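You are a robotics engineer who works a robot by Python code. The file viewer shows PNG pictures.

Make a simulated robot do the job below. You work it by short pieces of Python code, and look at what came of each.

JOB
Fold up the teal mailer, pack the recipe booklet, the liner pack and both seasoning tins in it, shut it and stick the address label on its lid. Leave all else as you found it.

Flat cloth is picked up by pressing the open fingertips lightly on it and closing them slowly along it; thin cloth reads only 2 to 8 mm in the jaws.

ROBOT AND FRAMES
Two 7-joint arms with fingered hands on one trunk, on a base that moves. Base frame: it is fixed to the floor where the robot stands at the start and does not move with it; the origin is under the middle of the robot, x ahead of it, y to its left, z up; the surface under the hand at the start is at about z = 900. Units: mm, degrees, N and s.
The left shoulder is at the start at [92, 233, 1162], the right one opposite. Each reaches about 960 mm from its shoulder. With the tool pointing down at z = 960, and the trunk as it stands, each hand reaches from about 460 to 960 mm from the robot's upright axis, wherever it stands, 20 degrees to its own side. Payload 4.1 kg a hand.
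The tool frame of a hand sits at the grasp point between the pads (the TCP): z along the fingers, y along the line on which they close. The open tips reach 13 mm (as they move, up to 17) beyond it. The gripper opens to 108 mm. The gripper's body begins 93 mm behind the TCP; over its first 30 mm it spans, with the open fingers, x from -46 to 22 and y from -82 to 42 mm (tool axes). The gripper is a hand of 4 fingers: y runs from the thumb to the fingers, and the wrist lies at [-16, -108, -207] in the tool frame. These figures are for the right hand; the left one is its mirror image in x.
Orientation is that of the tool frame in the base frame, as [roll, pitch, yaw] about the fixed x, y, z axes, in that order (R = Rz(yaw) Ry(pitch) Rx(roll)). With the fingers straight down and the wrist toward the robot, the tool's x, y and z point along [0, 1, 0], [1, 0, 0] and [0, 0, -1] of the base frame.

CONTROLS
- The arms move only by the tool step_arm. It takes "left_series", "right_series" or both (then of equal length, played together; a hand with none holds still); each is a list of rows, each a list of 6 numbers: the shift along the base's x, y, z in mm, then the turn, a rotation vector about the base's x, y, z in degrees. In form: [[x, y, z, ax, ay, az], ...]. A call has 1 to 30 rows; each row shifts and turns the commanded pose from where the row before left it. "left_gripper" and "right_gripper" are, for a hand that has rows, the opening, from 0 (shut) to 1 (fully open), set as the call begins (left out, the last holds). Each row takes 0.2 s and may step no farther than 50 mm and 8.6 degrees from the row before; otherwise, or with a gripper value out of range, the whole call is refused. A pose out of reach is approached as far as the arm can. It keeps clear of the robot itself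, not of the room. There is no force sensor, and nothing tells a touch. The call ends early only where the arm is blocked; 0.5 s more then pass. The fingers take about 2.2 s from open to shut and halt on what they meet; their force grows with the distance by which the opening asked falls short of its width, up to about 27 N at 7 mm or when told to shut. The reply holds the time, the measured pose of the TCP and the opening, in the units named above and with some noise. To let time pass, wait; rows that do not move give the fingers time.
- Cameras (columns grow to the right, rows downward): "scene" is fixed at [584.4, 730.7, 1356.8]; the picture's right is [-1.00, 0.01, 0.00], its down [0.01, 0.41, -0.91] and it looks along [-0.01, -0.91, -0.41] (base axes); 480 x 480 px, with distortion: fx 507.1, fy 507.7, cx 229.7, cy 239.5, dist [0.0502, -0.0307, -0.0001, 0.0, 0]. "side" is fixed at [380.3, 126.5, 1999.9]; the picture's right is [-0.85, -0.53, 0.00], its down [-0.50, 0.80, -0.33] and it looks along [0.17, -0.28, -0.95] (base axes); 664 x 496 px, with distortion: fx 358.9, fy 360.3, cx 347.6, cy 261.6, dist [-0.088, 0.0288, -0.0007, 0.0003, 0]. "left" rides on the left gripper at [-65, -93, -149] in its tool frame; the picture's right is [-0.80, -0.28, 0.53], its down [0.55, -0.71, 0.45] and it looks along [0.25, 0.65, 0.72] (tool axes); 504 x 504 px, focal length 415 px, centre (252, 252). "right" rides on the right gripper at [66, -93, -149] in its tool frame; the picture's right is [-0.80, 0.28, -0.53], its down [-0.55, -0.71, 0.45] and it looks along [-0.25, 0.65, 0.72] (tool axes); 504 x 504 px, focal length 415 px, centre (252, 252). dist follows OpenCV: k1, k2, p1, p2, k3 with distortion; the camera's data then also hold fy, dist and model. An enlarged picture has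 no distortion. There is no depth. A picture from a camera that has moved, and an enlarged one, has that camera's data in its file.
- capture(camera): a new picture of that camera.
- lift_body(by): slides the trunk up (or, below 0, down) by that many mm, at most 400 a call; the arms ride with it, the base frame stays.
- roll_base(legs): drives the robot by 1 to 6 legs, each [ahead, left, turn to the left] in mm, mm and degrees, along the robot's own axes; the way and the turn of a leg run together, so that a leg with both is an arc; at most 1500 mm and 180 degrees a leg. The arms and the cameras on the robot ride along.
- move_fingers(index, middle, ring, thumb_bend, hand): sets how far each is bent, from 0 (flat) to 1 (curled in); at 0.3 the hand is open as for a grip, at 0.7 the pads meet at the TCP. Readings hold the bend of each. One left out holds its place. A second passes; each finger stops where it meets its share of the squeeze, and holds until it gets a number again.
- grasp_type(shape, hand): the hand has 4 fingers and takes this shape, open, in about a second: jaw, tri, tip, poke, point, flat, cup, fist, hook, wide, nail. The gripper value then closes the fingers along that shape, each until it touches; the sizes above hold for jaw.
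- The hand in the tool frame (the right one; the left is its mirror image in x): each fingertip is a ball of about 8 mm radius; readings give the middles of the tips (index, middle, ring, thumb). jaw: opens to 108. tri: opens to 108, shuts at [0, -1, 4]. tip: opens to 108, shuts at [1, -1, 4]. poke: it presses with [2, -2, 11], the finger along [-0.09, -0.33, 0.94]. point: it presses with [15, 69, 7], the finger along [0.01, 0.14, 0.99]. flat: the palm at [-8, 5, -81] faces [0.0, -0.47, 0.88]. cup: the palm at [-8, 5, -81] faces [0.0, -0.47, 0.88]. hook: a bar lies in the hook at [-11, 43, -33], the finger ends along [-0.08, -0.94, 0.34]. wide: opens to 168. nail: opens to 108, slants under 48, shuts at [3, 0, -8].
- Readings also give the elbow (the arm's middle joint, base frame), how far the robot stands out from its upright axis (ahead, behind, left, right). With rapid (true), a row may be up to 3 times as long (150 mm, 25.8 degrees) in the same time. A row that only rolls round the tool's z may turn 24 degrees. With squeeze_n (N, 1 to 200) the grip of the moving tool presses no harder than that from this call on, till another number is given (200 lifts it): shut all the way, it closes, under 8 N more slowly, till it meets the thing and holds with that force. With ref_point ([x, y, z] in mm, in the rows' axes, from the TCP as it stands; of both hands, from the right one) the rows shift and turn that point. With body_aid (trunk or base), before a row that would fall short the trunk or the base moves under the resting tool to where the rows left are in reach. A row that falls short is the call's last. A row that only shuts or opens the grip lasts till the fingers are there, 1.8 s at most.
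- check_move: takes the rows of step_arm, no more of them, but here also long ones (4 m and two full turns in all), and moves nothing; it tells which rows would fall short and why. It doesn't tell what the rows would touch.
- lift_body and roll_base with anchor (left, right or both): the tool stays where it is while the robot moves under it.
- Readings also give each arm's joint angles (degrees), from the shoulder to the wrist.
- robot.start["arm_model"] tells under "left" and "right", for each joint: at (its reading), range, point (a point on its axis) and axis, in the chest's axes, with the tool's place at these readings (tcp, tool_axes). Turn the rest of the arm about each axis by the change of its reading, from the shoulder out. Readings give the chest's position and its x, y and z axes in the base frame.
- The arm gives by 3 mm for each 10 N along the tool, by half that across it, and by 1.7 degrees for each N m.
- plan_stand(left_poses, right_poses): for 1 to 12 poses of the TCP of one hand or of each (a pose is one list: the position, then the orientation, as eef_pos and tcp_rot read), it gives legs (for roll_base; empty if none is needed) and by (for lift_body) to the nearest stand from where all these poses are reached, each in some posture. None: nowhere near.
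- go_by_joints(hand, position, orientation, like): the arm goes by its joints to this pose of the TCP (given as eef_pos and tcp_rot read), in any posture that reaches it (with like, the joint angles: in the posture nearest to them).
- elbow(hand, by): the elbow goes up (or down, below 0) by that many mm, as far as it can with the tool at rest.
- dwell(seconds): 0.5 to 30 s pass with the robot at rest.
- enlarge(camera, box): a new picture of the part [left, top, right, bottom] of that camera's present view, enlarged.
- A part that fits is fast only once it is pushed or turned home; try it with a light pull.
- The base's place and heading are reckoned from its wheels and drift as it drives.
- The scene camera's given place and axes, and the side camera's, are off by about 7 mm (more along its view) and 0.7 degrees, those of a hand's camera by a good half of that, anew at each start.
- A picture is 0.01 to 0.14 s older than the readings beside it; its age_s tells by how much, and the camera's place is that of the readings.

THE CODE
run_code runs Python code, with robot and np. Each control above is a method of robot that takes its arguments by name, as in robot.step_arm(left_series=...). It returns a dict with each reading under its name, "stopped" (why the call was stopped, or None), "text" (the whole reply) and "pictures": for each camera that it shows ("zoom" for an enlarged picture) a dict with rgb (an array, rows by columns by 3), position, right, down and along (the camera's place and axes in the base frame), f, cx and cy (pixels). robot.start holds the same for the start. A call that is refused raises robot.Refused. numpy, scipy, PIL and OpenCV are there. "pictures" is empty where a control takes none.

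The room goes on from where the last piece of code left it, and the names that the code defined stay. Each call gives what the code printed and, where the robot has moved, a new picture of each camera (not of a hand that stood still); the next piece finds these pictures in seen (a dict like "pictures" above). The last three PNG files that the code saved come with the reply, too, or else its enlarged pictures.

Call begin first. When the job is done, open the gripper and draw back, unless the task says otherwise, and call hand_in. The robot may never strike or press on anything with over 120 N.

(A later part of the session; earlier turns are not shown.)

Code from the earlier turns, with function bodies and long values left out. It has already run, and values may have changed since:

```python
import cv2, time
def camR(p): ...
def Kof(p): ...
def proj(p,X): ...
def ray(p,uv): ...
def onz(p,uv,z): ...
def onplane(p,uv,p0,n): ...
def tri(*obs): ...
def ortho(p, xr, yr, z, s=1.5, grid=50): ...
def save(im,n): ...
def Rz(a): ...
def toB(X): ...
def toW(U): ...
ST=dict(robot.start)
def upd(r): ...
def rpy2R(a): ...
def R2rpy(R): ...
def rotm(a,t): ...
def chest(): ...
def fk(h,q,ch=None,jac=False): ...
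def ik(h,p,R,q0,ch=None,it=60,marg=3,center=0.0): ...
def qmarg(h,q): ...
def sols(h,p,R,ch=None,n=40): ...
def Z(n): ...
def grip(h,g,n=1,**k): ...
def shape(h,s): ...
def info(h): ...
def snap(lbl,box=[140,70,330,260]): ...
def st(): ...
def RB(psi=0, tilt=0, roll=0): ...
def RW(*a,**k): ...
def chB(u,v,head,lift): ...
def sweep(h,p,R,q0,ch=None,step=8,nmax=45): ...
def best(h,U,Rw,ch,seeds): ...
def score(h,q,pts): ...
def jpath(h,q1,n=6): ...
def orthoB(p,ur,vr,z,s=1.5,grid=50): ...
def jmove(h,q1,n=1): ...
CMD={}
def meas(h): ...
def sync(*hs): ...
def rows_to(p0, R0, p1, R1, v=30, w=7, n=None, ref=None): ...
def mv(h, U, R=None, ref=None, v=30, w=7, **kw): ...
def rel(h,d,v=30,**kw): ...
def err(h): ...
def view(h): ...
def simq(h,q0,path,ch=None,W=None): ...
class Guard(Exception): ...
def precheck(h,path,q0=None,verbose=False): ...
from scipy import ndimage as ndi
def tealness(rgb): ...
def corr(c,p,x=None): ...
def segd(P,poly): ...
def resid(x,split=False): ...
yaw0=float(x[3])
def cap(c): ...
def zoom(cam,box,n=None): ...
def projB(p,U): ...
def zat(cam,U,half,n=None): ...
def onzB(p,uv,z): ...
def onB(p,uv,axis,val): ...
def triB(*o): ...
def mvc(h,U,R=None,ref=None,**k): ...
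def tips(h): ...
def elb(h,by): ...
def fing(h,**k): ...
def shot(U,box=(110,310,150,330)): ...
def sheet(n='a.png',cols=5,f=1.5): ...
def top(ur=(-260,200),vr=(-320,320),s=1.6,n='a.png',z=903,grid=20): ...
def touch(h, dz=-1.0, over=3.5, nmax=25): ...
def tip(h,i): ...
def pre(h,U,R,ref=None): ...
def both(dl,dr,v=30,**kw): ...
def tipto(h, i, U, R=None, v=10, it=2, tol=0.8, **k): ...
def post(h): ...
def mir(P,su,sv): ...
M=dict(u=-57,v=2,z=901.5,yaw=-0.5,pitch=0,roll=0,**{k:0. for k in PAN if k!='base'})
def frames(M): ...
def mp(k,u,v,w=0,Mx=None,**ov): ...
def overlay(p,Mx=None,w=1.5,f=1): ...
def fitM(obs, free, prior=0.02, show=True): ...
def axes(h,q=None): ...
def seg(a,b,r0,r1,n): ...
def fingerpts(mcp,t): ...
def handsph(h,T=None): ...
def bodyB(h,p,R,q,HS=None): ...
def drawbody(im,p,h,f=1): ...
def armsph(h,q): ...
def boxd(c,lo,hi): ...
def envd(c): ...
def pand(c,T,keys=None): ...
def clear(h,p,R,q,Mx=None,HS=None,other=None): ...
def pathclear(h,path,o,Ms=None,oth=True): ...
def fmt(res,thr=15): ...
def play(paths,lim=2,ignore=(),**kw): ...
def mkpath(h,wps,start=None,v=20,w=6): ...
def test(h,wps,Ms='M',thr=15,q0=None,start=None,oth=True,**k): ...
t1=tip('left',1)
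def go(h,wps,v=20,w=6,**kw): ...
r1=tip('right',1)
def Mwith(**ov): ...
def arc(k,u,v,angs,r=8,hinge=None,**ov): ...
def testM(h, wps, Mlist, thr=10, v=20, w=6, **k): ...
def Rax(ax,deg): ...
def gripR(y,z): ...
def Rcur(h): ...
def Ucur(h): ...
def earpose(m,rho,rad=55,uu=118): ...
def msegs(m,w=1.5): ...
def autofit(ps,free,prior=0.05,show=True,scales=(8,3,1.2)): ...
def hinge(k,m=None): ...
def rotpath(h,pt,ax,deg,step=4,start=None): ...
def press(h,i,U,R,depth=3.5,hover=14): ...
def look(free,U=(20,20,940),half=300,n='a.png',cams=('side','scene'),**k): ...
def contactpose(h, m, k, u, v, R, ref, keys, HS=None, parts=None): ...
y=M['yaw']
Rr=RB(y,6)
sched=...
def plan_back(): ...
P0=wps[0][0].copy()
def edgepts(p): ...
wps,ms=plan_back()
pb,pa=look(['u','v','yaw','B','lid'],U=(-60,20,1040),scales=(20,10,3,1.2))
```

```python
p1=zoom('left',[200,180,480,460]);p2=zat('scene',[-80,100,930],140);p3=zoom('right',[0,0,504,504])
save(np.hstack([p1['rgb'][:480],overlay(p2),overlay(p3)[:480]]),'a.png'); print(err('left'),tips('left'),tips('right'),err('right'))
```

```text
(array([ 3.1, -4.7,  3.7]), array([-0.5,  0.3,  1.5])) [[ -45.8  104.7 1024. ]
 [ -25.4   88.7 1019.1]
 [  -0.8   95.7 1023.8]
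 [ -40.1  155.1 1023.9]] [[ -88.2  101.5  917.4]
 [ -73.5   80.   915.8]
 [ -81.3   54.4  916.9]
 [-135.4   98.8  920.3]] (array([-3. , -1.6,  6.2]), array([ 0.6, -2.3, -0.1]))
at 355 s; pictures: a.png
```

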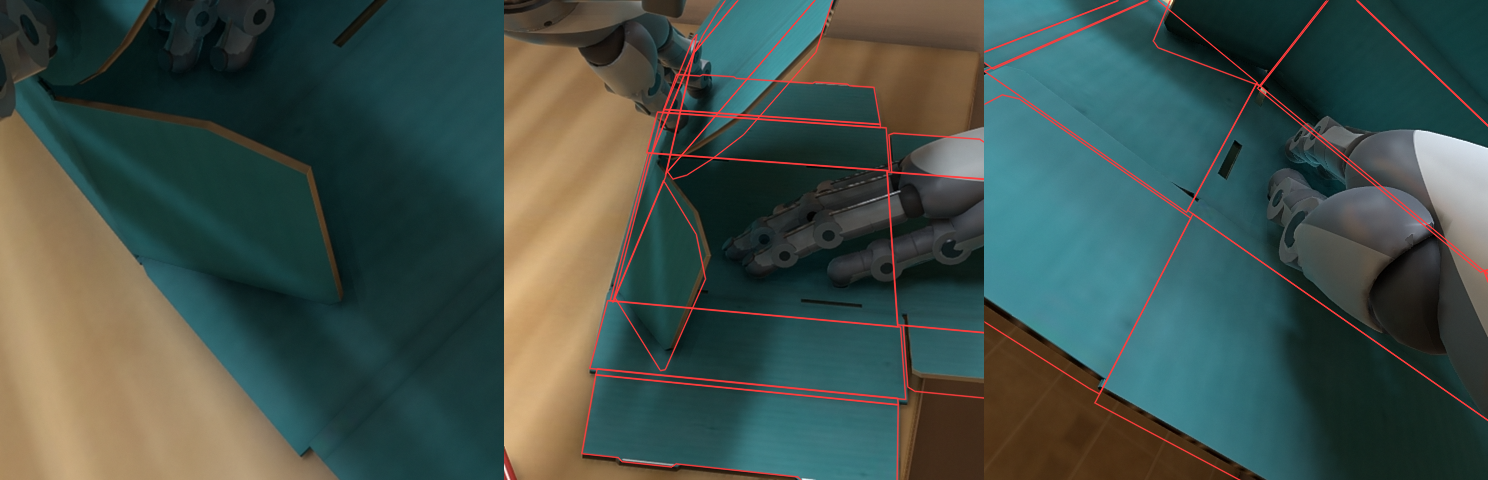

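```python
go('left',[wps[7],wps[6],wps[5]],v=10); rel('left',[30,0,0],v=10)
rel('left',[0,150,20],v=20)
M.update(B=71,lid=0,BL=25,DL=0)
pb,pa=look(['u','v','yaw','B','lid','BL','DL'],U=(-20,20,1020),scales=(20,10,3,1.2)); print(tips('right'))
```

```text
{'u': -75.5, 'v': 18.4, 'yaw': 7.0, 'B': 71.0, 'lid': -0.0, 'BL': 20.4, 'DL': -12.3} med 1.84 inl 0.44 n 676
[[ -86.6  103.9  912.4]
 [ -71.1   81.1  907.7]
 [ -78.6   56.4  912.4]
 [-134.3  100.5  911.4]]
at 361 s; pictures: scene, left, side, a.png
```

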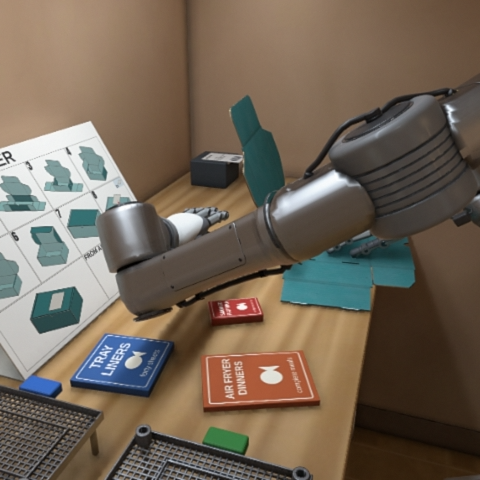

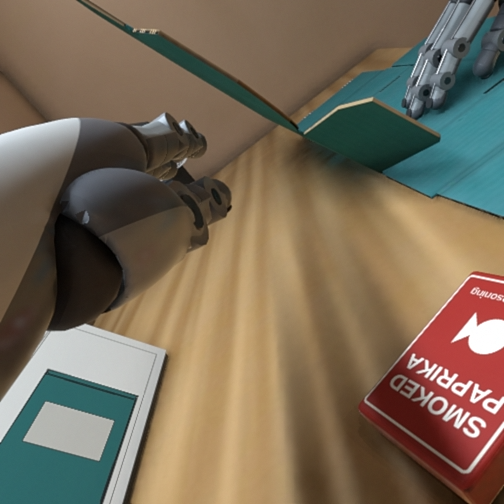

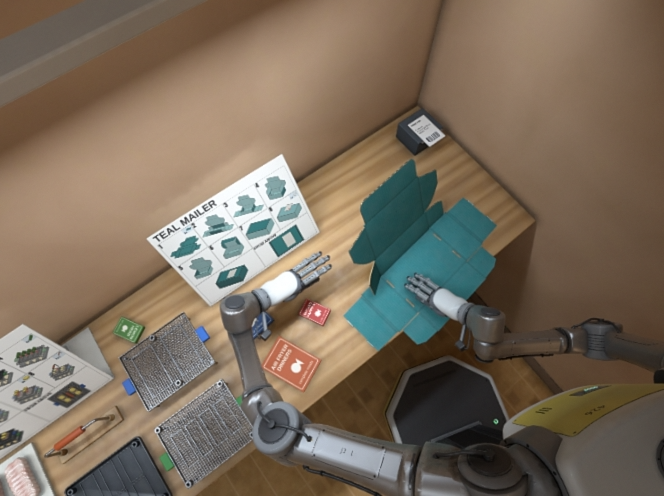

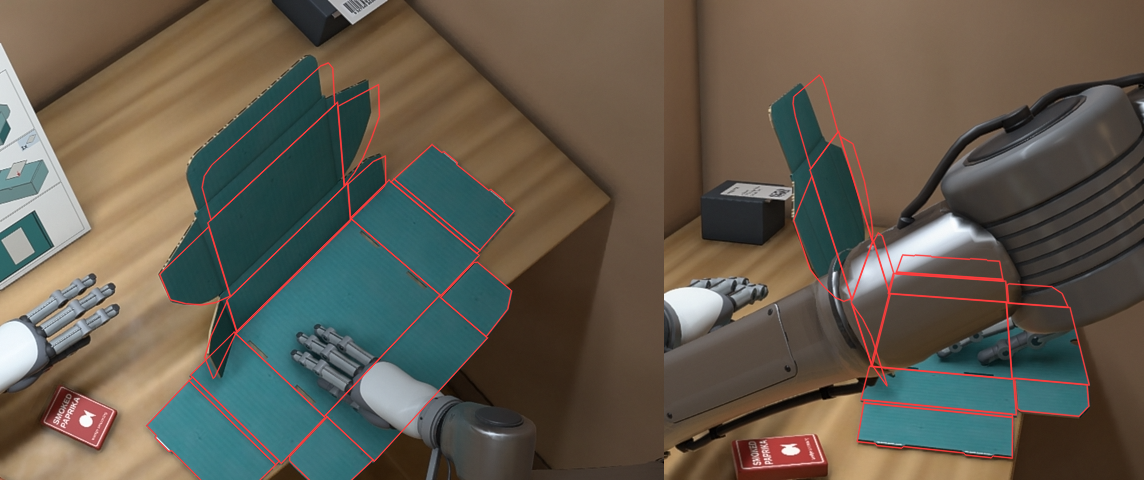

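```python
def autofit(ps,free,prior=0.05,show=True,scales=(8,3,1.2),w=0.5):
    E=[edgepts(p)[::2] for p in ps];x0=np.array([M[k] for k in free],float);x=x0.copy()
    sc=[np.dot(toW([M['u'],M['v'],900])-p['position'],p['along'])/p['f'] for p in ps]
    def lines(x):
        m=dict(M);m.update(zip(free,x));A,B=msegs(m,w);return [(projB(p,A),projB(p,B)) for p in ps]
    for s in scales:
        for it in range(5):
            L=lines(x);K=[];DD=[]
            for (a,b),e,c in zip(L,E,sc):
                d=b-a;t=np.clip(((e[:,None]-a)*d).sum(2)/((d*d).sum(1)+1e-9),0,1);D=np.linalg.norm(e[:,None]-a-t[...,None]*d,axis=2);K.append(D.argmin(1));DD.append(D.min(1)*c)
            DD=np.concatenate(DD)
            def f(L): return np.concatenate([((e-a[k])[:,0]*(b-a)[k,1]-(e-a[k])[:,1]*(b-a)[k,0])/(np.linalg.norm((b-a)[k],axis=1)+1e-6)*c for (a,b),e,k,c in zip(L,E,K,sc)])
            r=f(L);J=np.stack([(f(lines(x+0.05*np.eye(len(x))[i]))-r)/0.05 for i in range(len(x))],1);W=1/(1+(DD/s)**2)**1.5
            x=x-np.linalg.solve(J.T@(J*W[:,None])+(prior+0.3)*np.eye(len(x)),J.T@(W*r)+prior*(x-x0))
    M.update(zip(free,map(float,x)))
    if show: print({k:round(M[k],1) for k in free},'med %.2f inl %.2f n %d'%(np.median(DD),np.mean(DD<2),len(DD)))
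M['DL']=0;pl=cap('left')
autofit([pb,pa,pl],['u','v','yaw','B','lid','BL','DL','tuck'],scales=(15,8,3,1.5))
save(np.hstack([overlay(p)[:480] for p in(pb,pl)]),'a.png')
```

```text
{'u': -76.4, 'v': 17.6, 'yaw': 6.9, 'B': 63.1, 'lid': 4.1, 'BL': 30.8, 'DL': 1.4, 'tuck': 2.1} med 0.59 inl 0.81 n 1272
at 361 s; pictures: a.png
```

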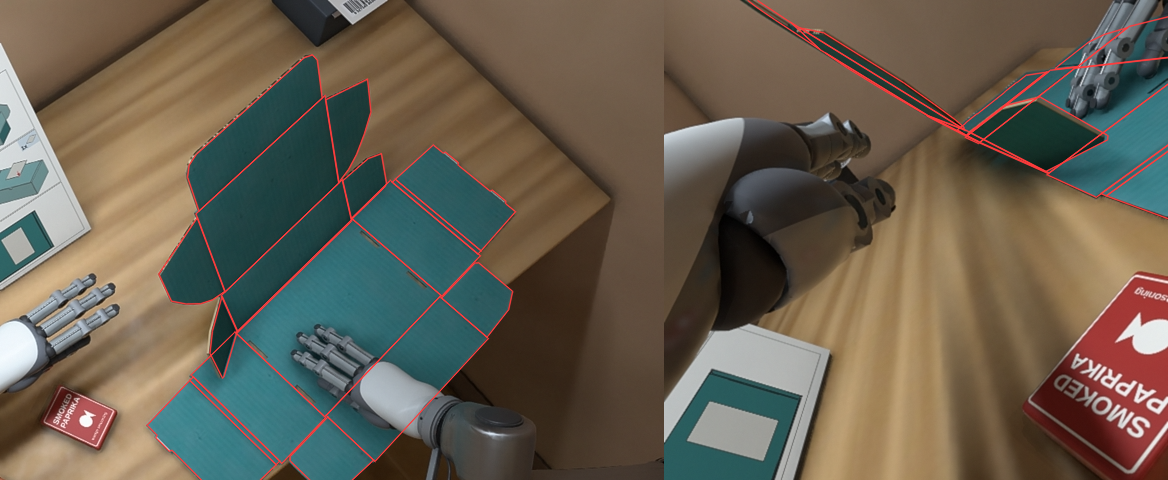

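```python
y=M['yaw'];Rl=RB(-40+y,8)
angs=[31,20,8,-4,-15,-24];ms=[Mwith(BL=a,B=63-(31-a)*0.1) for a in angs]
wps=[(mp('BL',122,178,9,Mx=m),Rl,t1) for m in ms]
pre_=(mp('BL',122,178,35)+[0,0,10],Rl,t1)
W=[(tips('left')[1]+[-20,30,60],None,t1),(pre_[0]+[-30,40,70],Rl,t1),pre_]
testM('left',W+wps,[M]*3+ms,thr=20);
```

```text
left marg 1 err 0.2 vmin 291 elbclr 236 q [  53.8   66.7 -119.3  114.   -30.   -48.3  125.9] elb [-154.9  581.4 1317.2]
   n 31 ring-BL:-2@26 mid-BL:-1@27 thumb-L3:16@30 idx-BL:16@30 thumb-L2:16@30 thumb-L1:17@30 thumb-table:19@30 mid-table:20@30
at 361 s; pictures: none, as the robot has not moved
```

```python
def bestelbow(h,path,do=True,Ms=None):
    q0=np.array(ST[h+'_joint angles']);p,R,pts=fk(h,q0);z0=pts[3][2]
    S=sweep(h,p,R,q0,step=8,nmax=14);i0=int(np.argmin([np.abs(q-q0).sum() for q,_ in S]));zs=np.array([s[1][3][2] for s in S])
    # keep the stretch over which the elbow's height is monotonic, on the outer side
    lo=hi=i0;sg=np.sign(zs[min(i0+1,len(S)-1)]-zs[max(i0-1,0)])
    while hi+1<len(S) and sg*(zs[hi+1]-zs[hi])>4: hi+=1
    while lo>0 and sg*(zs[lo]-zs[lo-1])>4: lo-=1
    res=[];sub=path[::2]+[path[-1]]
    for i in range(lo,hi+1):
        o=simq(h,S[i][0],[CMD[h]]+sub);m=min(qmarg(h,q) for q,e,b in o)-max(e for q,e,b in o)*2
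        env=min([d for (k,e),(d,_) in pathclear(h,[CMD[h]]+sub,o,Ms,False).items() if k in('wrist','fore','elbow','upper')]+[40])
        vm=min(b[3,1] for q,e,b in o)
        res.append((min(m,env*0.8,(vm+320)/3,30)-abs(zs[i]-z0)*0.02,zs[i]-z0,m,env))
    b=max(res);print(h,'elbow by %.0f marg %.0f env %.0f'%b[1:])
    if do and abs(b[1])>15: elb(h,float(b[1]))
    return b
bestelbow('left',mkpath('left',W+wps))
testM('left',W+wps,[M]*3+ms,thr=20);
```

```text
left elbow by -59 marg 3 env 40
left marg 1 err 0.2 vmin 291 elbclr 172 q [ -12.1   16.9    6.7  111.7 -147.4   58.3  160.1] elb [-484.7  486.9 1030.9]
   n 31 ring-BL:-2@26 mid-BL:-1@27 thumb-L3:16@30 idx-BL:16@30 thumb-L2:16@30 thumb-L1:17@30 thumb-table:19@30 mid-table:20@30
at 363 s; pictures: scene, side
```

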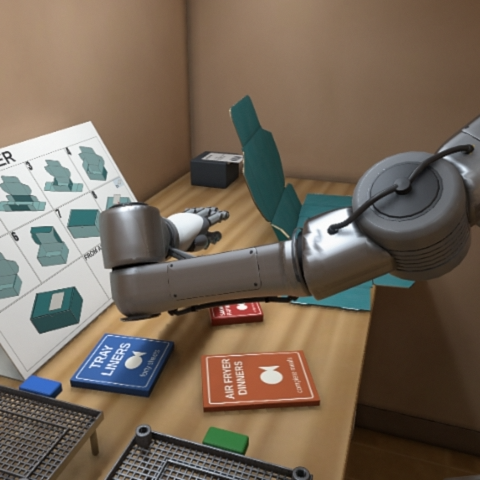

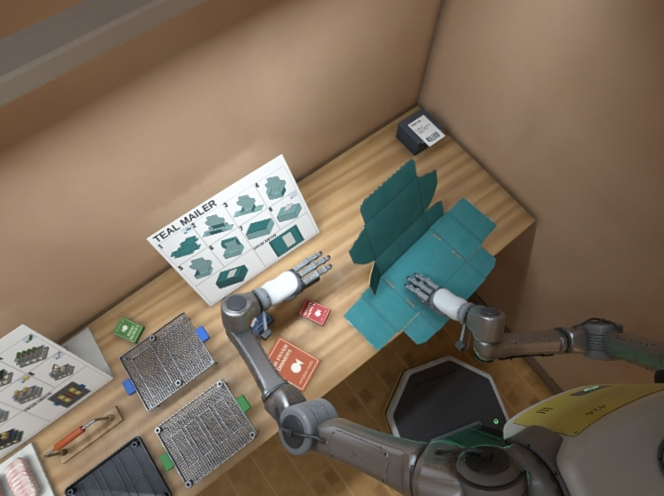

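```python
def contactpose(h,m,k,u,v,R,ref,keys,HS=None,parts=None,side=-1,w0=150.):
    HS=handsph(h) if HS is None else HS;T=frames(m);n=-side*T[k][0][:,2]
    HS={a:b for a,b in HS.items() if parts is None or a in parts}
    names=sum([[a]*len(r) for a,(c,r) in HS.items()],[]);c=np.vstack([c for c,r in HS.values()]);r=np.concatenate([r for c,r in HS.values()])
    c=(c-ref)@R.T;P0=mp(k,u,v,0,Mx=m);w=-w0
    for it in range(60):
        D=pand(c+P0+w*n,T,keys);kk=min(D,key=lambda a:(D[a]-r).min());d=(D[kk]-r).min()
        if d<0.2 or w>60: break
        w+=d
    return P0+w*n,names[np.argmin(D[kk]-r)]+'-'+kk,w
elb('left',110); st()
Rl=RB(-62+y,8);wps=[]
for m in ms:
    P,who,w=contactpose('left',m,'BL',118,165,Rl,t1,['BL'],side=1);print(P,who,round(w));wps.append((P,Rl,t1))
pre_=(wps[0][0]+[-25,10,10],Rl,t1)
W=[(tips('left')[1]+[-20,20,40],None,t1),(pre_[0]+[-10,60,60],Rl,t1),pre_]
testM('left',W+wps,[M]*3+ms,thr=20);
```

```text
left B [ 92.6 357.2 962.6] [153.9, -0.2, -20.4] q [39.3, 65.2, -79.7, 54.6, -2.8, 63.7, 53.5] elbB [-179.9  589.4 1273.1]
right B [-184.4   78.6  871.7] [172.5, 0.1, 77.0] q [13.1, 15.2, -69.5, 105.2, -17.9, -65.7, 54.5] elbB [-555.2 -191.5 1031.8]
t 364.4 stopped None robot [-106.4, 11.4, -39.9] chest [-107.3, 8.2, 1394.1] out [673.0, 289.0, 669.0, 370.0]
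[-41.6 165.4 957.9] ring-BL -30
[-34.4 176.4 954.5] ring-BL -28
[-23.8 186.3 949. ] ring-BL -24
[-11.2 192.9 941.9] ring-BL -19
[  1.3 195.4 934.5] ring-BL -15
[ 11.5 194.8 928.1] ring-BL -11
left marg 10 err 0.0 vmin 339 elbclr 228 q [ 13.1  68.  -61.9 112.1   7.3 -19.8  49.6] elb [-283.6  657.9 1233.8]
   n 27 ring-BL:-0@25 mid-BL:1@26 thumb-L3:17@26 thumb-L2:18@26 thumb-L1:18@26 thumb-table:20@26
at 364 s; pictures: scene, side
```

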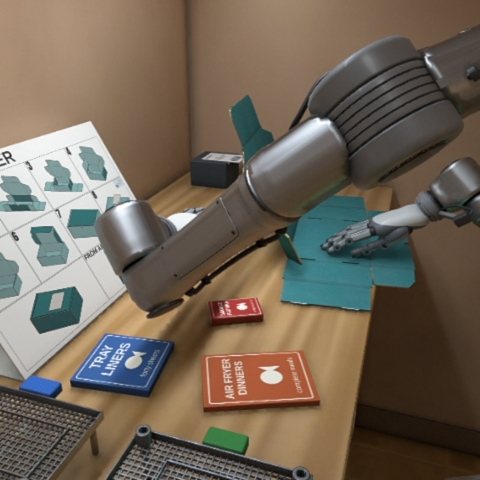

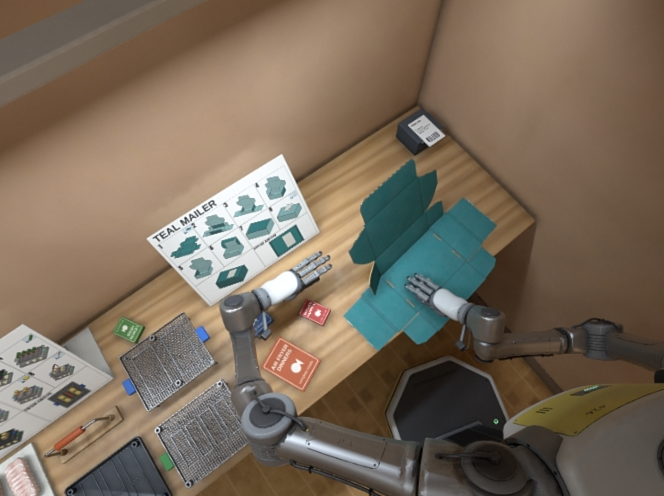

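```python
ms=[Mwith(BL=a,B=63-(31-a)*0.1) for a in [31,20,8,-2,-10]];wps=[]
for m in ms:
    P,who,w=contactpose('left',m,'BL',115,165,Rl,t1,['BL'],side=1);wps.append((P,Rl,t1))
go('left',W); sync('left'); go('left',[pre_]+wps,v=8); print(err('left'),tips('right')[:,2])
M.update(BL=-7,B=59);pb=zat('side',[10,130,950],150);autofit([pb],['B','BL','lid']);i1=overlay(pb)
go('left',[pre_,W[1]],v=15);M.update(BL=10,B=63);pb=zat('side',[10,130,950],150);pl=cap('left');autofit([pb,pl],['B','BL','lid']);save(np.hstack([i1,overlay(pb)]),'a.png')
```

```text
(array([ 0.6, -0.7, -0.1]), array([-0.4, -0.4,  0.2])) [915.5 912.1 915.2 913.2]
{'B': 55.1, 'BL': -5.8, 'lid': 3.1} med 0.41 inl 0.96 n 235
{'B': 54.1, 'BL': 9.7, 'lid': 3.5} med 0.90 inl 0.67 n 639
at 375 s; pictures: scene, left, side, a.png
```

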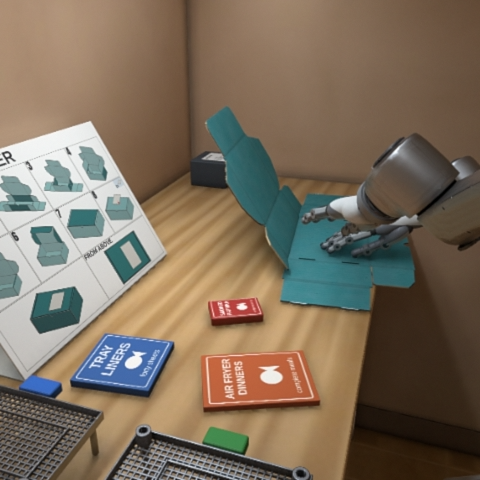

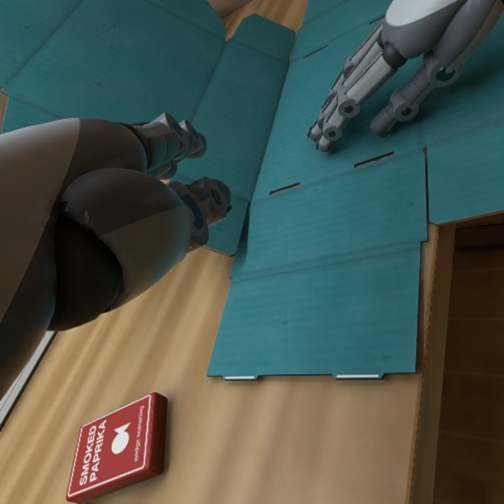

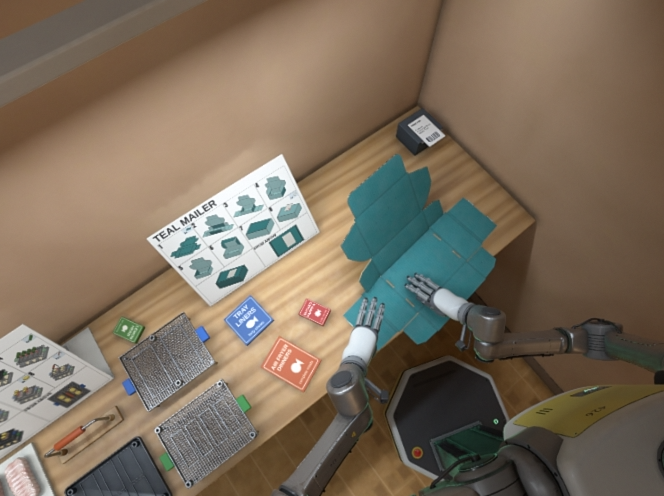

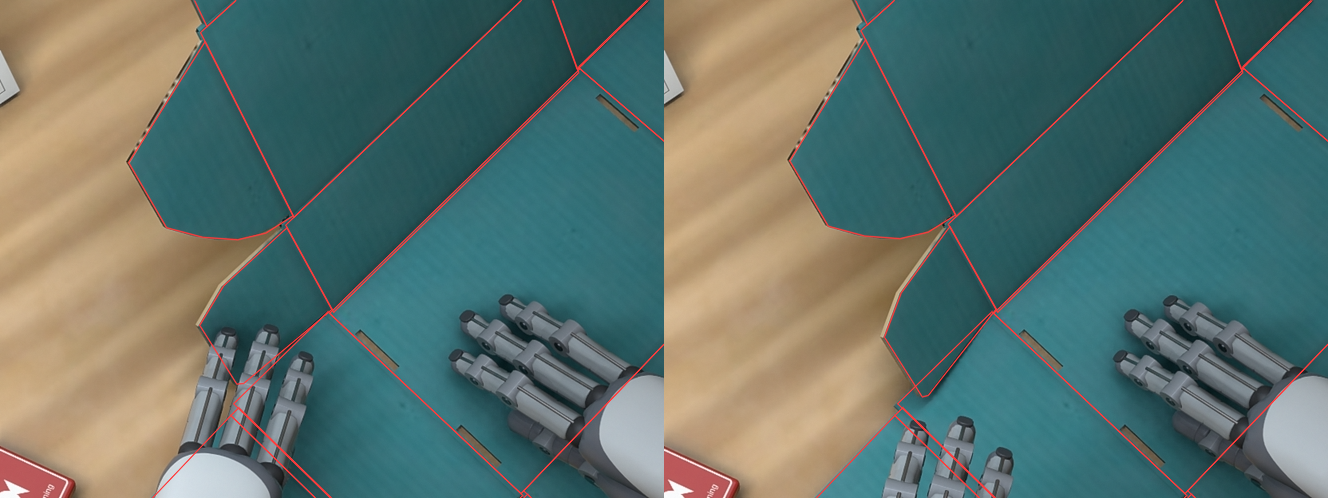

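```python
sched=[(50,225,85,-92,28,0),(60,220,85,-94,28,3),(72,205,80,-98,24,4),(85,180,75,-104,16,3),(97,160,65,-108,8,0),(110,155,60,-108,2,0),(122,153,60,-108,0,2),(132,153,60,-108,-2,3),(141,153,60,-108,-4,4)]
def plan_back():
    wps=[];ms=[]
    for b,u,v,ps_,ta,li in sched:
        m=Mwith(B=b,lid=li,DL=0,BL=8 if b<110 else 0);R=RB(ps_+M['yaw'],ta);P,who,w=contactpose('left',m,'B',u,v,R,t1,['lid','B','DL','BL']);print(b,P,who,round(w))
        wps.append((P,R,t1));ms.append(m)
    return wps,ms
wps,ms=plan_back()
W=[(tips('left')[1]+[0,90,10],RB(-75+y,20),t1),(wps[0][0]+Rz(y)@[10,170,0],wps[0][1],t1),(wps[0][0]+[8,0,-5],wps[0][1],t1)]
testM('left',W+wps,[M]*3+ms,thr=15);
```

```text
50 [114.7 126.3 987.5] palm-DL -38
60 [  88.5  123.1 1007.2] idx-DL -30
72 [  58.8  114.5 1011.2] idx-DL -28
85 [ 31.5 106.2 998.1] idx-lid -29
97 [ 13.1  93.9 983.7] idx-lid -27
110 [ -5.6  86.6 980.1] idx-lid -25
122 [-23.4  84.4 974.6] idx-lid -22
132 [-38.1  82.6 967.9] idx-lid -19
141 [-50.2  81.2 958.8] idx-lid -15
left marg 14 err 0.1 vmin 256 elbclr 193 q [ 61.1  63.2 -97.6  89.2 -54.4  30.8 106.2] elb [-124.9  538.  1341.3]
   n 39 idx-lid:0@35 idx-DL:0@29 palm-DL:0@25 idx-B:0@33 mid-B:6@38 thumb-DL:10@29 mid-lid:10@38 thumb-BL:13@38 thumb-B:15@38
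at 375 s; pictures: none, as the robot has not moved
```

```python
sched=[(50,225,85,-92,28,0),(60,220,85,-94,28,3),(72,205,80,-98,24,4),(85,175,75,-104,16,3),(97,148,65,-108,6,0),(110,143,60,-108,0,0),(122,143,60,-108,-2,2),(132,143,60,-108,-4,3),(141,145,60,-108,-6,4)]
wps,ms=plan_back()
go('left',W[:2]); sync('left'); go('left',W[1:]+wps[:7],v=9); print(err('left'),tips('right')[:,2])
M.update(B=120,lid=5,BL=5)
pb,pa=look(['u','v','yaw','B','lid','roll','z'],U=(-80,20,1020),scales=(15,8,3,1.5))
```

```text
50 [114.7 126.3 987.5] palm-DL -38
60 [  88.5  123.1 1007.2] idx-DL -30
72 [  58.8  114.5 1011.2] idx-DL -28
85 [ 31.4 106.1 993.1] idx-lid -29
97 [ 14.5  94.  971.8] idx-B -27
110 [ -1.6  87.  968.8] idx-B -25
122 [-18.2  85.  966.1] idx-B -22
132 [-31.5  83.4 960.4] idx-B -19
141 [-43.8  82.  954.1] idx-B -15
(array([-0.4, -3.1,  3.2]), array([-0.5,  0.4,  0.1])) [915.9 909.3 915.8 912.9]
{'u': -78.6, 'v': 18.4, 'yaw': 7.2, 'B': 120.5, 'lid': 2.3, 'roll': 0.1, 'z': 903.5} med 0.40 inl 0.97 n 774
at 389 s; pictures: scene, left, side, a.png
```

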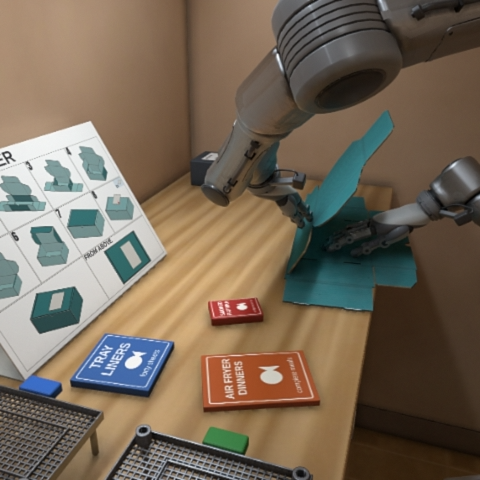

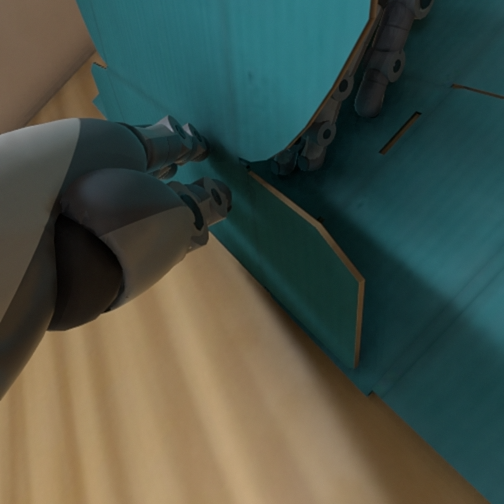

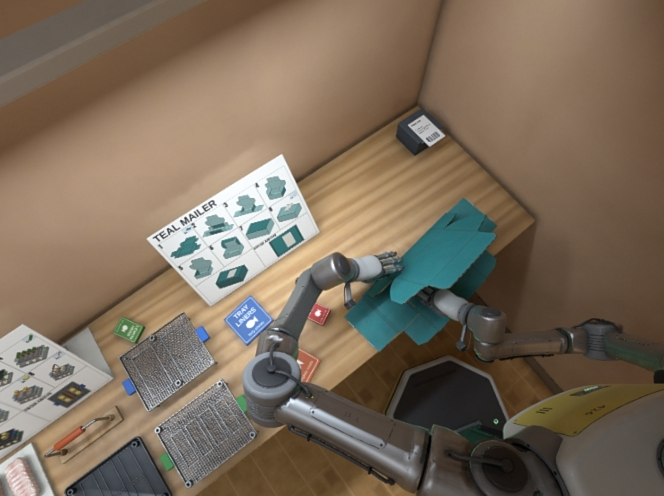

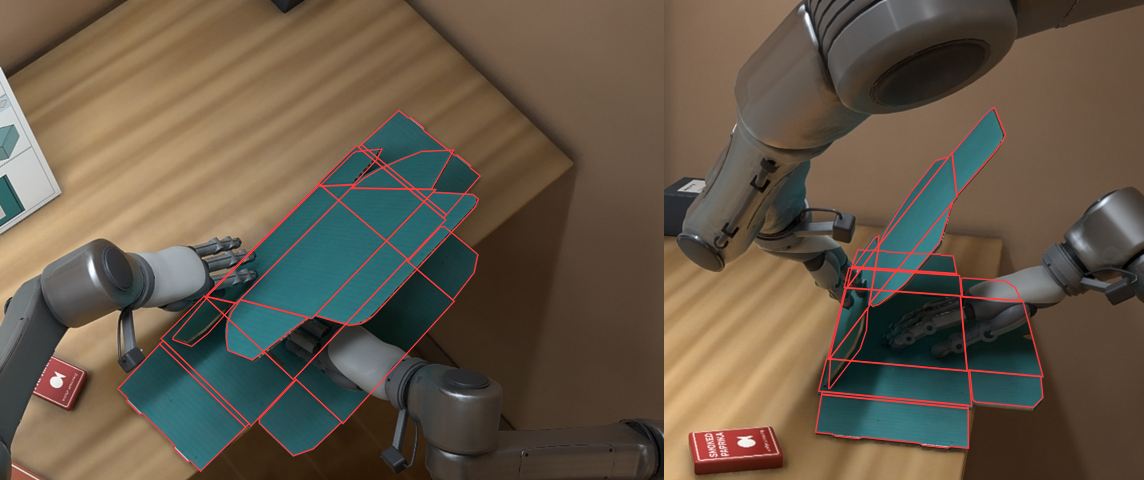

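```python
M.update(z=901.5,roll=0);wps,ms=plan_back()
go('left',wps[7:],v=8); print(err('left'),tips('right')[:,2]); upd(robot.dwell(seconds=2))
M.update(B=139,lid=4,BL=0)
pb,pa=look(['u','v','yaw','B','lid'],U=(-100,20,1000),scales=(15,8,3,1.5),n='b.png')
go('left',wps[3:8][::-1],v=8); rel('left',[35,0,0],v=10); rel('left',[0,170,40])
M.update(B=95,lid=2,BL=5);upd(robot.dwell(seconds=2))
pb,pa=look(['u','v','yaw','B','lid','BL','BR'],U=(-40,20,1030),scales=(25,15,8,3,1.5))
```

```text
50 [112.  128.2 987.5] palm-DL -38
60 [  86.5  125.  1006.8] idx-DL -31
72 [  56.2  116.1 1011.1] idx-DL -28
85 [ 28.5 107.6 993.1] idx-lid -29
97 [ 11.8  95.4 971.8] idx-B -27
110 [ -3.9  88.3 968.9] idx-B -25
122 [-20.2  86.3 966.4] idx-B -22
132 [-33.4  84.6 961. ] idx-B -19
141 [-45.7  83.1 954.9] idx-B -16
(array([ 0.4, -0.2,  1.7]), array([0.1, 0.1, 1.3])) [915.3 909.6 915.  912.5]
{'u': -78.6, 'v': 17.7, 'yaw': 7.2, 'B': 138.1, 'lid': 5.8} med 0.56 inl 0.88 n 765
{'u': -78.7, 'v': 17.4, 'yaw': 7.2, 'B': 97.1, 'lid': 0.0, 'BL': 1.9, 'BR': 15.8} med 0.54 inl 0.84 n 741
at 400 s; pictures: scene, right, left, side, b.png, a.png
```

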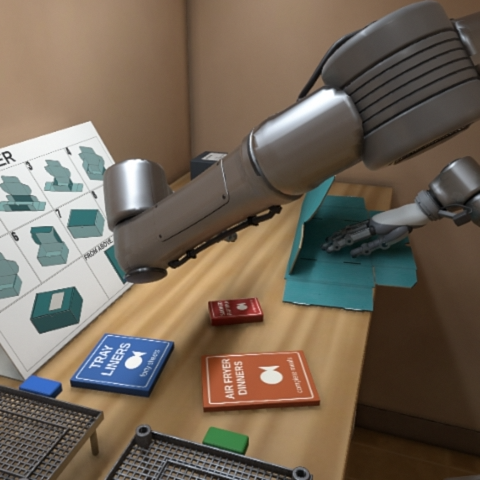

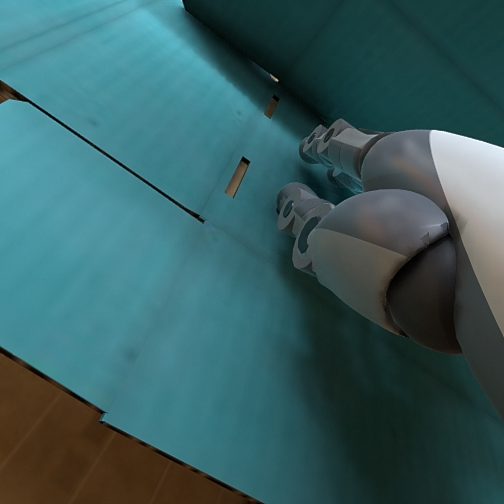

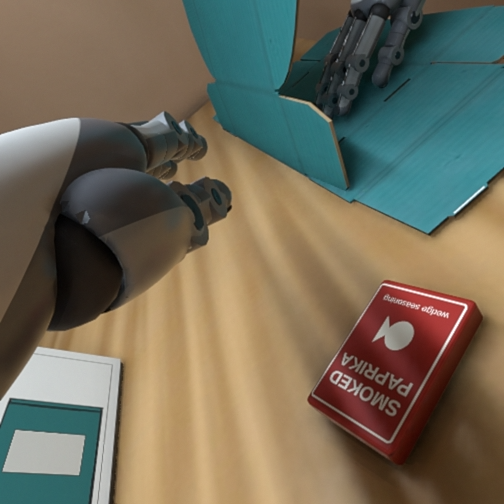

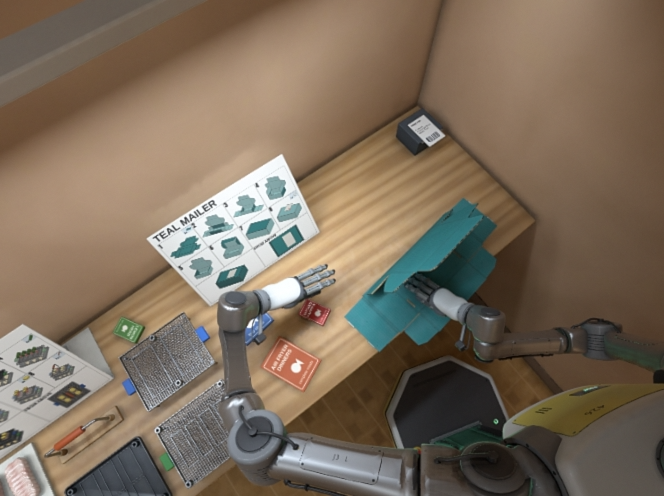

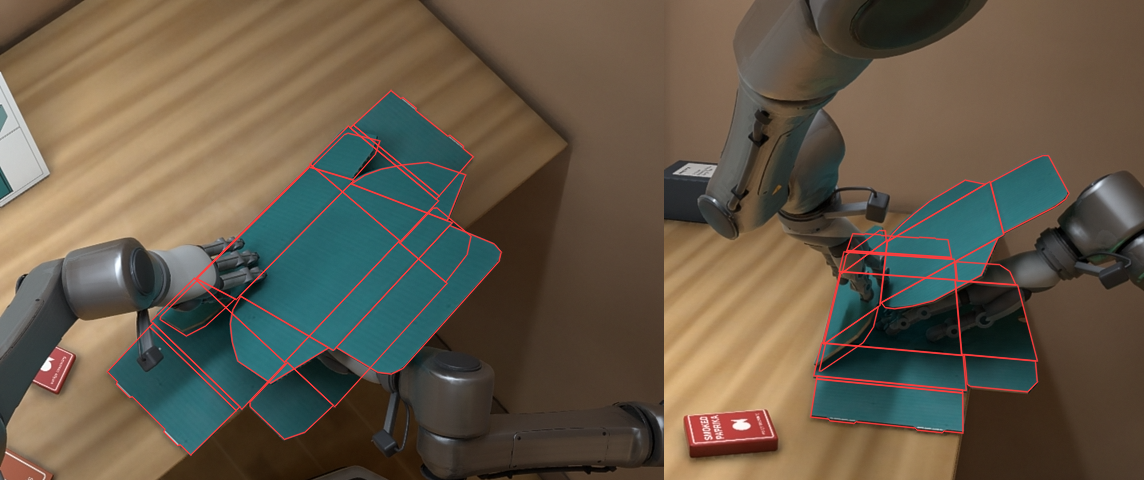

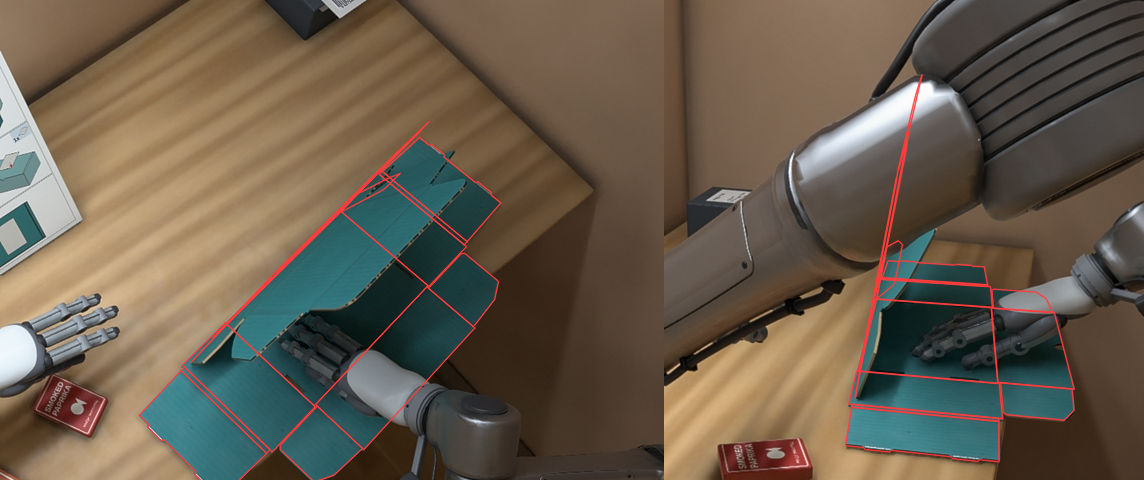

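```python
M.update(B=108,lid=4,BL=5,BR=0);pl=cap('left')
autofit([pb,pa,pl],['u','v','yaw','B','lid','BL'],scales=(8,3,1.5))
save(np.hstack([overlay(p)[:480] for p in(pb,pl)]),'a.png')
```

```text
{'u': -78.3, 'v': 16.9, 'yaw': 7.1, 'B': 104.1, 'lid': 10.8, 'BL': 5.0} med 0.88 inl 0.84 n 1018
at 400 s; pictures: a.png
```

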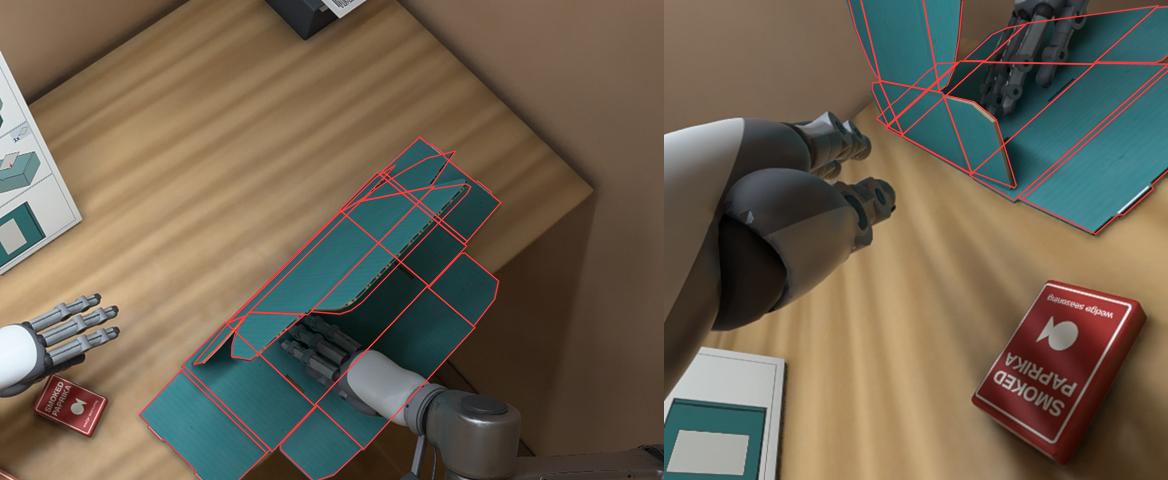

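```python
y=M['yaw'];Rl=RB(-60+y,25)
ms=[Mwith(B=b,lid=l) for b,l in[(105,10),(98,6),(92,1),(86,-4)]];wps=[]
for m in ms:
    P,who,w=contactpose('left',m,'lid',235,80,Rl,t1,['lid','DL','B','BL'],side=1);print(P,who,round(w));wps.append((P,Rl,t1))
pre_=(wps[0][0]+[-25,10,0],Rl,t1)
W=[(tips('left')[1]+[-60,20,30],RB(-80+y,22),t1),(pre_[0]+[-30,150,10],Rl,t1),pre_]
testM('left',W+wps,[M]*3+ms,thr=20);
```

```text
[ -80.5   97.2 1036.6] ring-lid -23
[ -60.1   99.8 1047.2] ring-lid -24
[ -39.1  102.4 1054.6] ring-lid -24
[ -16.4  105.3 1058.5] ring-lid -24
left marg 11 err 0.0 vmin 285 elbclr 123 q [  0.9  52.4 -42.5 126.    0.7 -30.9  41.4] elb [-348.1  626.4 1141. ]
   n 31 ring-lid:0@28 ring-DL:3@24 mid-lid:14@24
at 400 s; pictures: none, as the robot has not moved
```

```python
go('left',W); go('left',wps,v=8); M.update(B=88,lid=-3)
pb=zat('side',[-20,20,1030],300);pl=cap('left');autofit([pb,pl],['B','lid'],scales=(8,3,1.5));i1=overlay(pb)[:480]
go('left',[pre_,W[1]],v=12);M.update(B=93,lid=2)
pb=zat('side',[-20,20,1030],300);pa=zat('scene',[-20,20,1030],300);pl=cap('left');autofit([pb,pa,pl],['u','v','yaw','B','lid','BL'],scales=(15,8,3,1.5))
save(np.hstack([i1,overlay(pb)[:480],overlay(pa)]),'a.png')
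```

```text
{'B': 83.7, 'lid': 1.7} med 0.68 inl 0.88 n 785
{'u': -78.2, 'v': 15.3, 'yaw': 7.2, 'B': 90.8, 'lid': 2.8, 'BL': 4.6} med 0.87 inl 0.70 n 1071
at 413 s; pictures: scene, left, side, a.png
```

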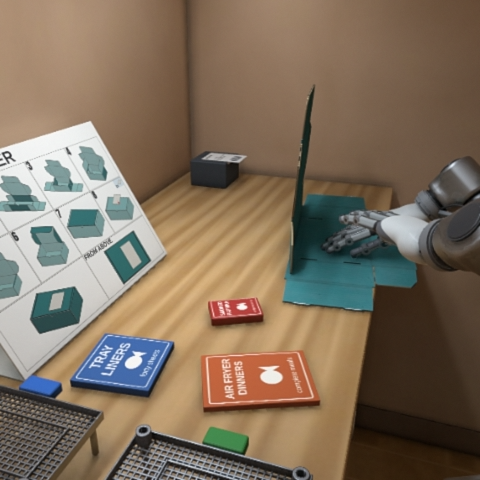

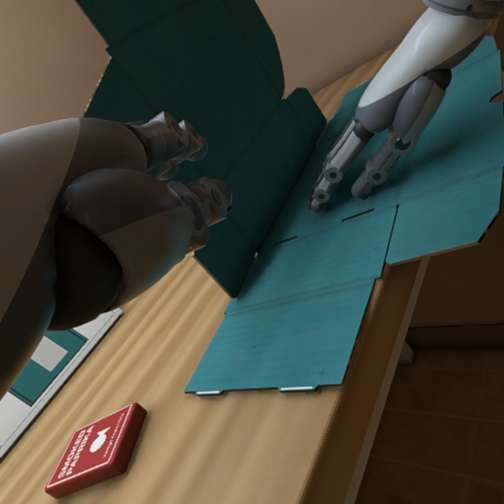

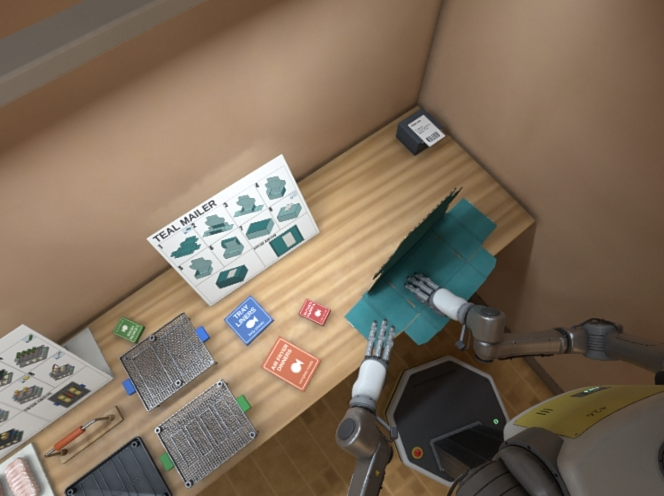

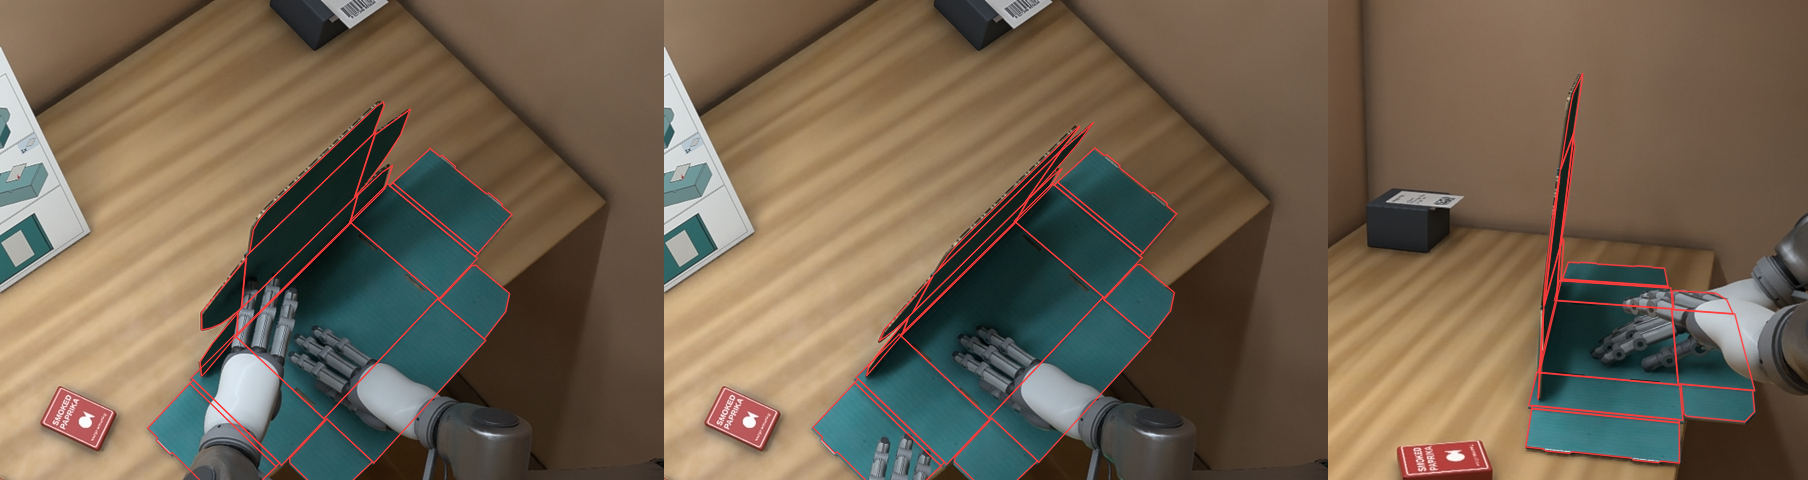

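```python
M.update(v=17,BR=2)
rel('right',[-10,0,50],v=15); go('right',[(mp('base',-120,-90,110),RB(y,15),r1)])
shape('right','nail'); grip('right',0.44); fing('right',index=0.95); shape('left','jaw'); upd(robot.dwell(seconds=1.5)); sync(); info('right'); info('left')
Rl=RB(-68+y,0);H=mp('base',8,45,1.5+11)
W=[(H+[-20,30,120],Rl,None),(H+[0,0,20],Rl,None),(H,Rl,None)]
bestelbow('left',mkpath('left',W))
test('left',W,thr=25);
p,R=CMD['left'];print(fmt({k:(d,0) for k,d in clear('left',toW(H),Rz(yaw0)@Rl,simq('left',ST['left_joint angles'],mkpath('left',W))[-1][0],Mwith(F=134)).items()},25))
```

```text
Traceback (most recent call last):
  File "code88", line 3, in <module>
    rel('right',[-10,0,50],v=15); go('right',[(mp('base',-120,-90,110),RB(y,15),r1)])
                                  ~~^^^^^^^^^^^^^^^^^^^^^^^^^^^^^^^^^^^^^^^^^^^^^^^^^
  File "code50", line 2, in go
    def go(h,wps,v=20,w=6,**kw): return play({h:mkpath(h,wps,v=v,w=w)},**kw)
                                        ~~~~^^^^^^^^^^^^^^^^^^^^^^^^^^^^^^^^
  File "code49", line 51, in play
    raise Guard('%s marg %.1f err %.1f vmin %.0f q %s'%(h,m,E,vmin,min(o,key=lambda t:qmarg(h,t[0]))[0]))
Guard: right marg 9.4 err 0.0 vmin -334 q [ -1.2  45.9 -59.9 134.6 -19.5 -55.9  54.2]
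at 414 s; pictures: scene, right, side
```

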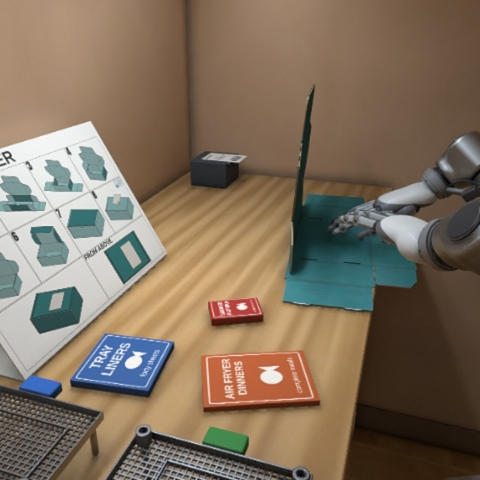

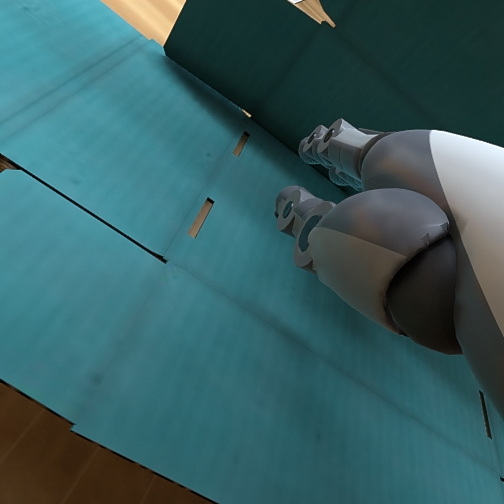

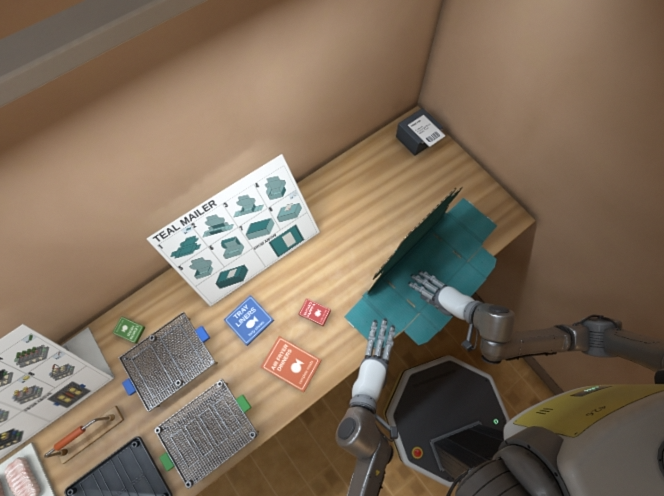

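```python
def goe(h,W,**k):
    bestelbow(h,mkpath(h,W)); return go(h,W,**k)
goe('right',[(mp('base',-120,-90,110),RB(y,15),r1)]); st()
shape('right','nail'); grip('right',0.44); fing('right',index=0.95); shape('left','jaw'); upd(robot.dwell(seconds=1.5)); sync(); info('right'); info('left')
Rl=RB(-68+y,0);H=mp('base',8,45,1.5+11)
W=[(H+[-20,30,120],Rl,None),(H+[0,0,20],Rl,None),(H,Rl,None)]
bestelbow('left',mkpath('left',W))
test('left',W,thr=25);
p,R=CMD['left'];print(fmt({k:(d,0) for k,d in clear('left',toW(H),Rz(yaw0)@Rl,simq('left',ST['left_joint angles'],mkpath('left',W))[-1][0],Mwith(F=134)).items()},25))
```

```text
right elbow by -15 marg 9 env 40
left B [-205.2  324.5  984.8] [155.4, 0.0, 16.7] q [-37.9, 61.0, -22.4, 132.5, -8.0, -7.9, 39.8] elbB [-522.   709.8 1242.8]
right B [-290.9  -90.5  961.9] [165.0, 0.4, 76.8] q [-5.8, 41.5, -54.7, 135.4, -17.3, -56.2, 45.8] elbB [-726.2 -305.  1089.3]
t 417.8 stopped None robot [-106.4, 11.4, -39.9] chest [-109.9, 7.1, 1392.5] out [502.0, 289.0, 641.0, 554.0]
right [108.9, -336.0, 961.8] [165.0, 0.5, 76.7] w 33.9 fingers [0.95, 0.93, 0.95, 0.26] [[5.3, -12.8, -52.8], [-9.7, -3.6, -50.8], [-27.5, -7.0, -60.3], [-1.0, -32.2, -8.9]]
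left [334.2, 21.7, 984.5] [155.4, 0.0, 16.7] w 106.2 jaw [0.3, 0.3, 0.3, 0.29] [[-9.4, 61.4, 3.8], [10.0, 61.8, 3.9], [27.8, 62.0, 1.2], [6.6, -60.7, 2.1]]
left elbow by 0 marg 4 env 40
left marg 4 err 0.0 vmin 136 elbclr 145 q [ 30.9  41.3 -64.1 111.6  24.8 -53.8  35.2] elb [-205.6  492.2 1145. ]
   n 20 mid-base:-0@19 idx-base:-0@19 thumb-base:1@19 ring-base:2@19 mid-table:3@19 idx-table:3@19 thumb-table:4@19 ring-table:5@19 thumb-L1:9@19 ring-B:14@18 palm-lid:15@18 ring-lid:17@18 palm-B:23@19
mid-base:-0@0 idx-base:-0@0 thumb-base:1@0 ring-base:2@0 mid-table:3@0 idx-table:3@0 thumb-F:3@0 thumb-table:4@0 ring-table:5@0 thumb-L1:9@0 ring-B:14@0 palm-lid:16@0 thumb-FL:18@0 ring-lid:19@0 palm-B:23@0
at 424 s; pictures: scene, right, side
```

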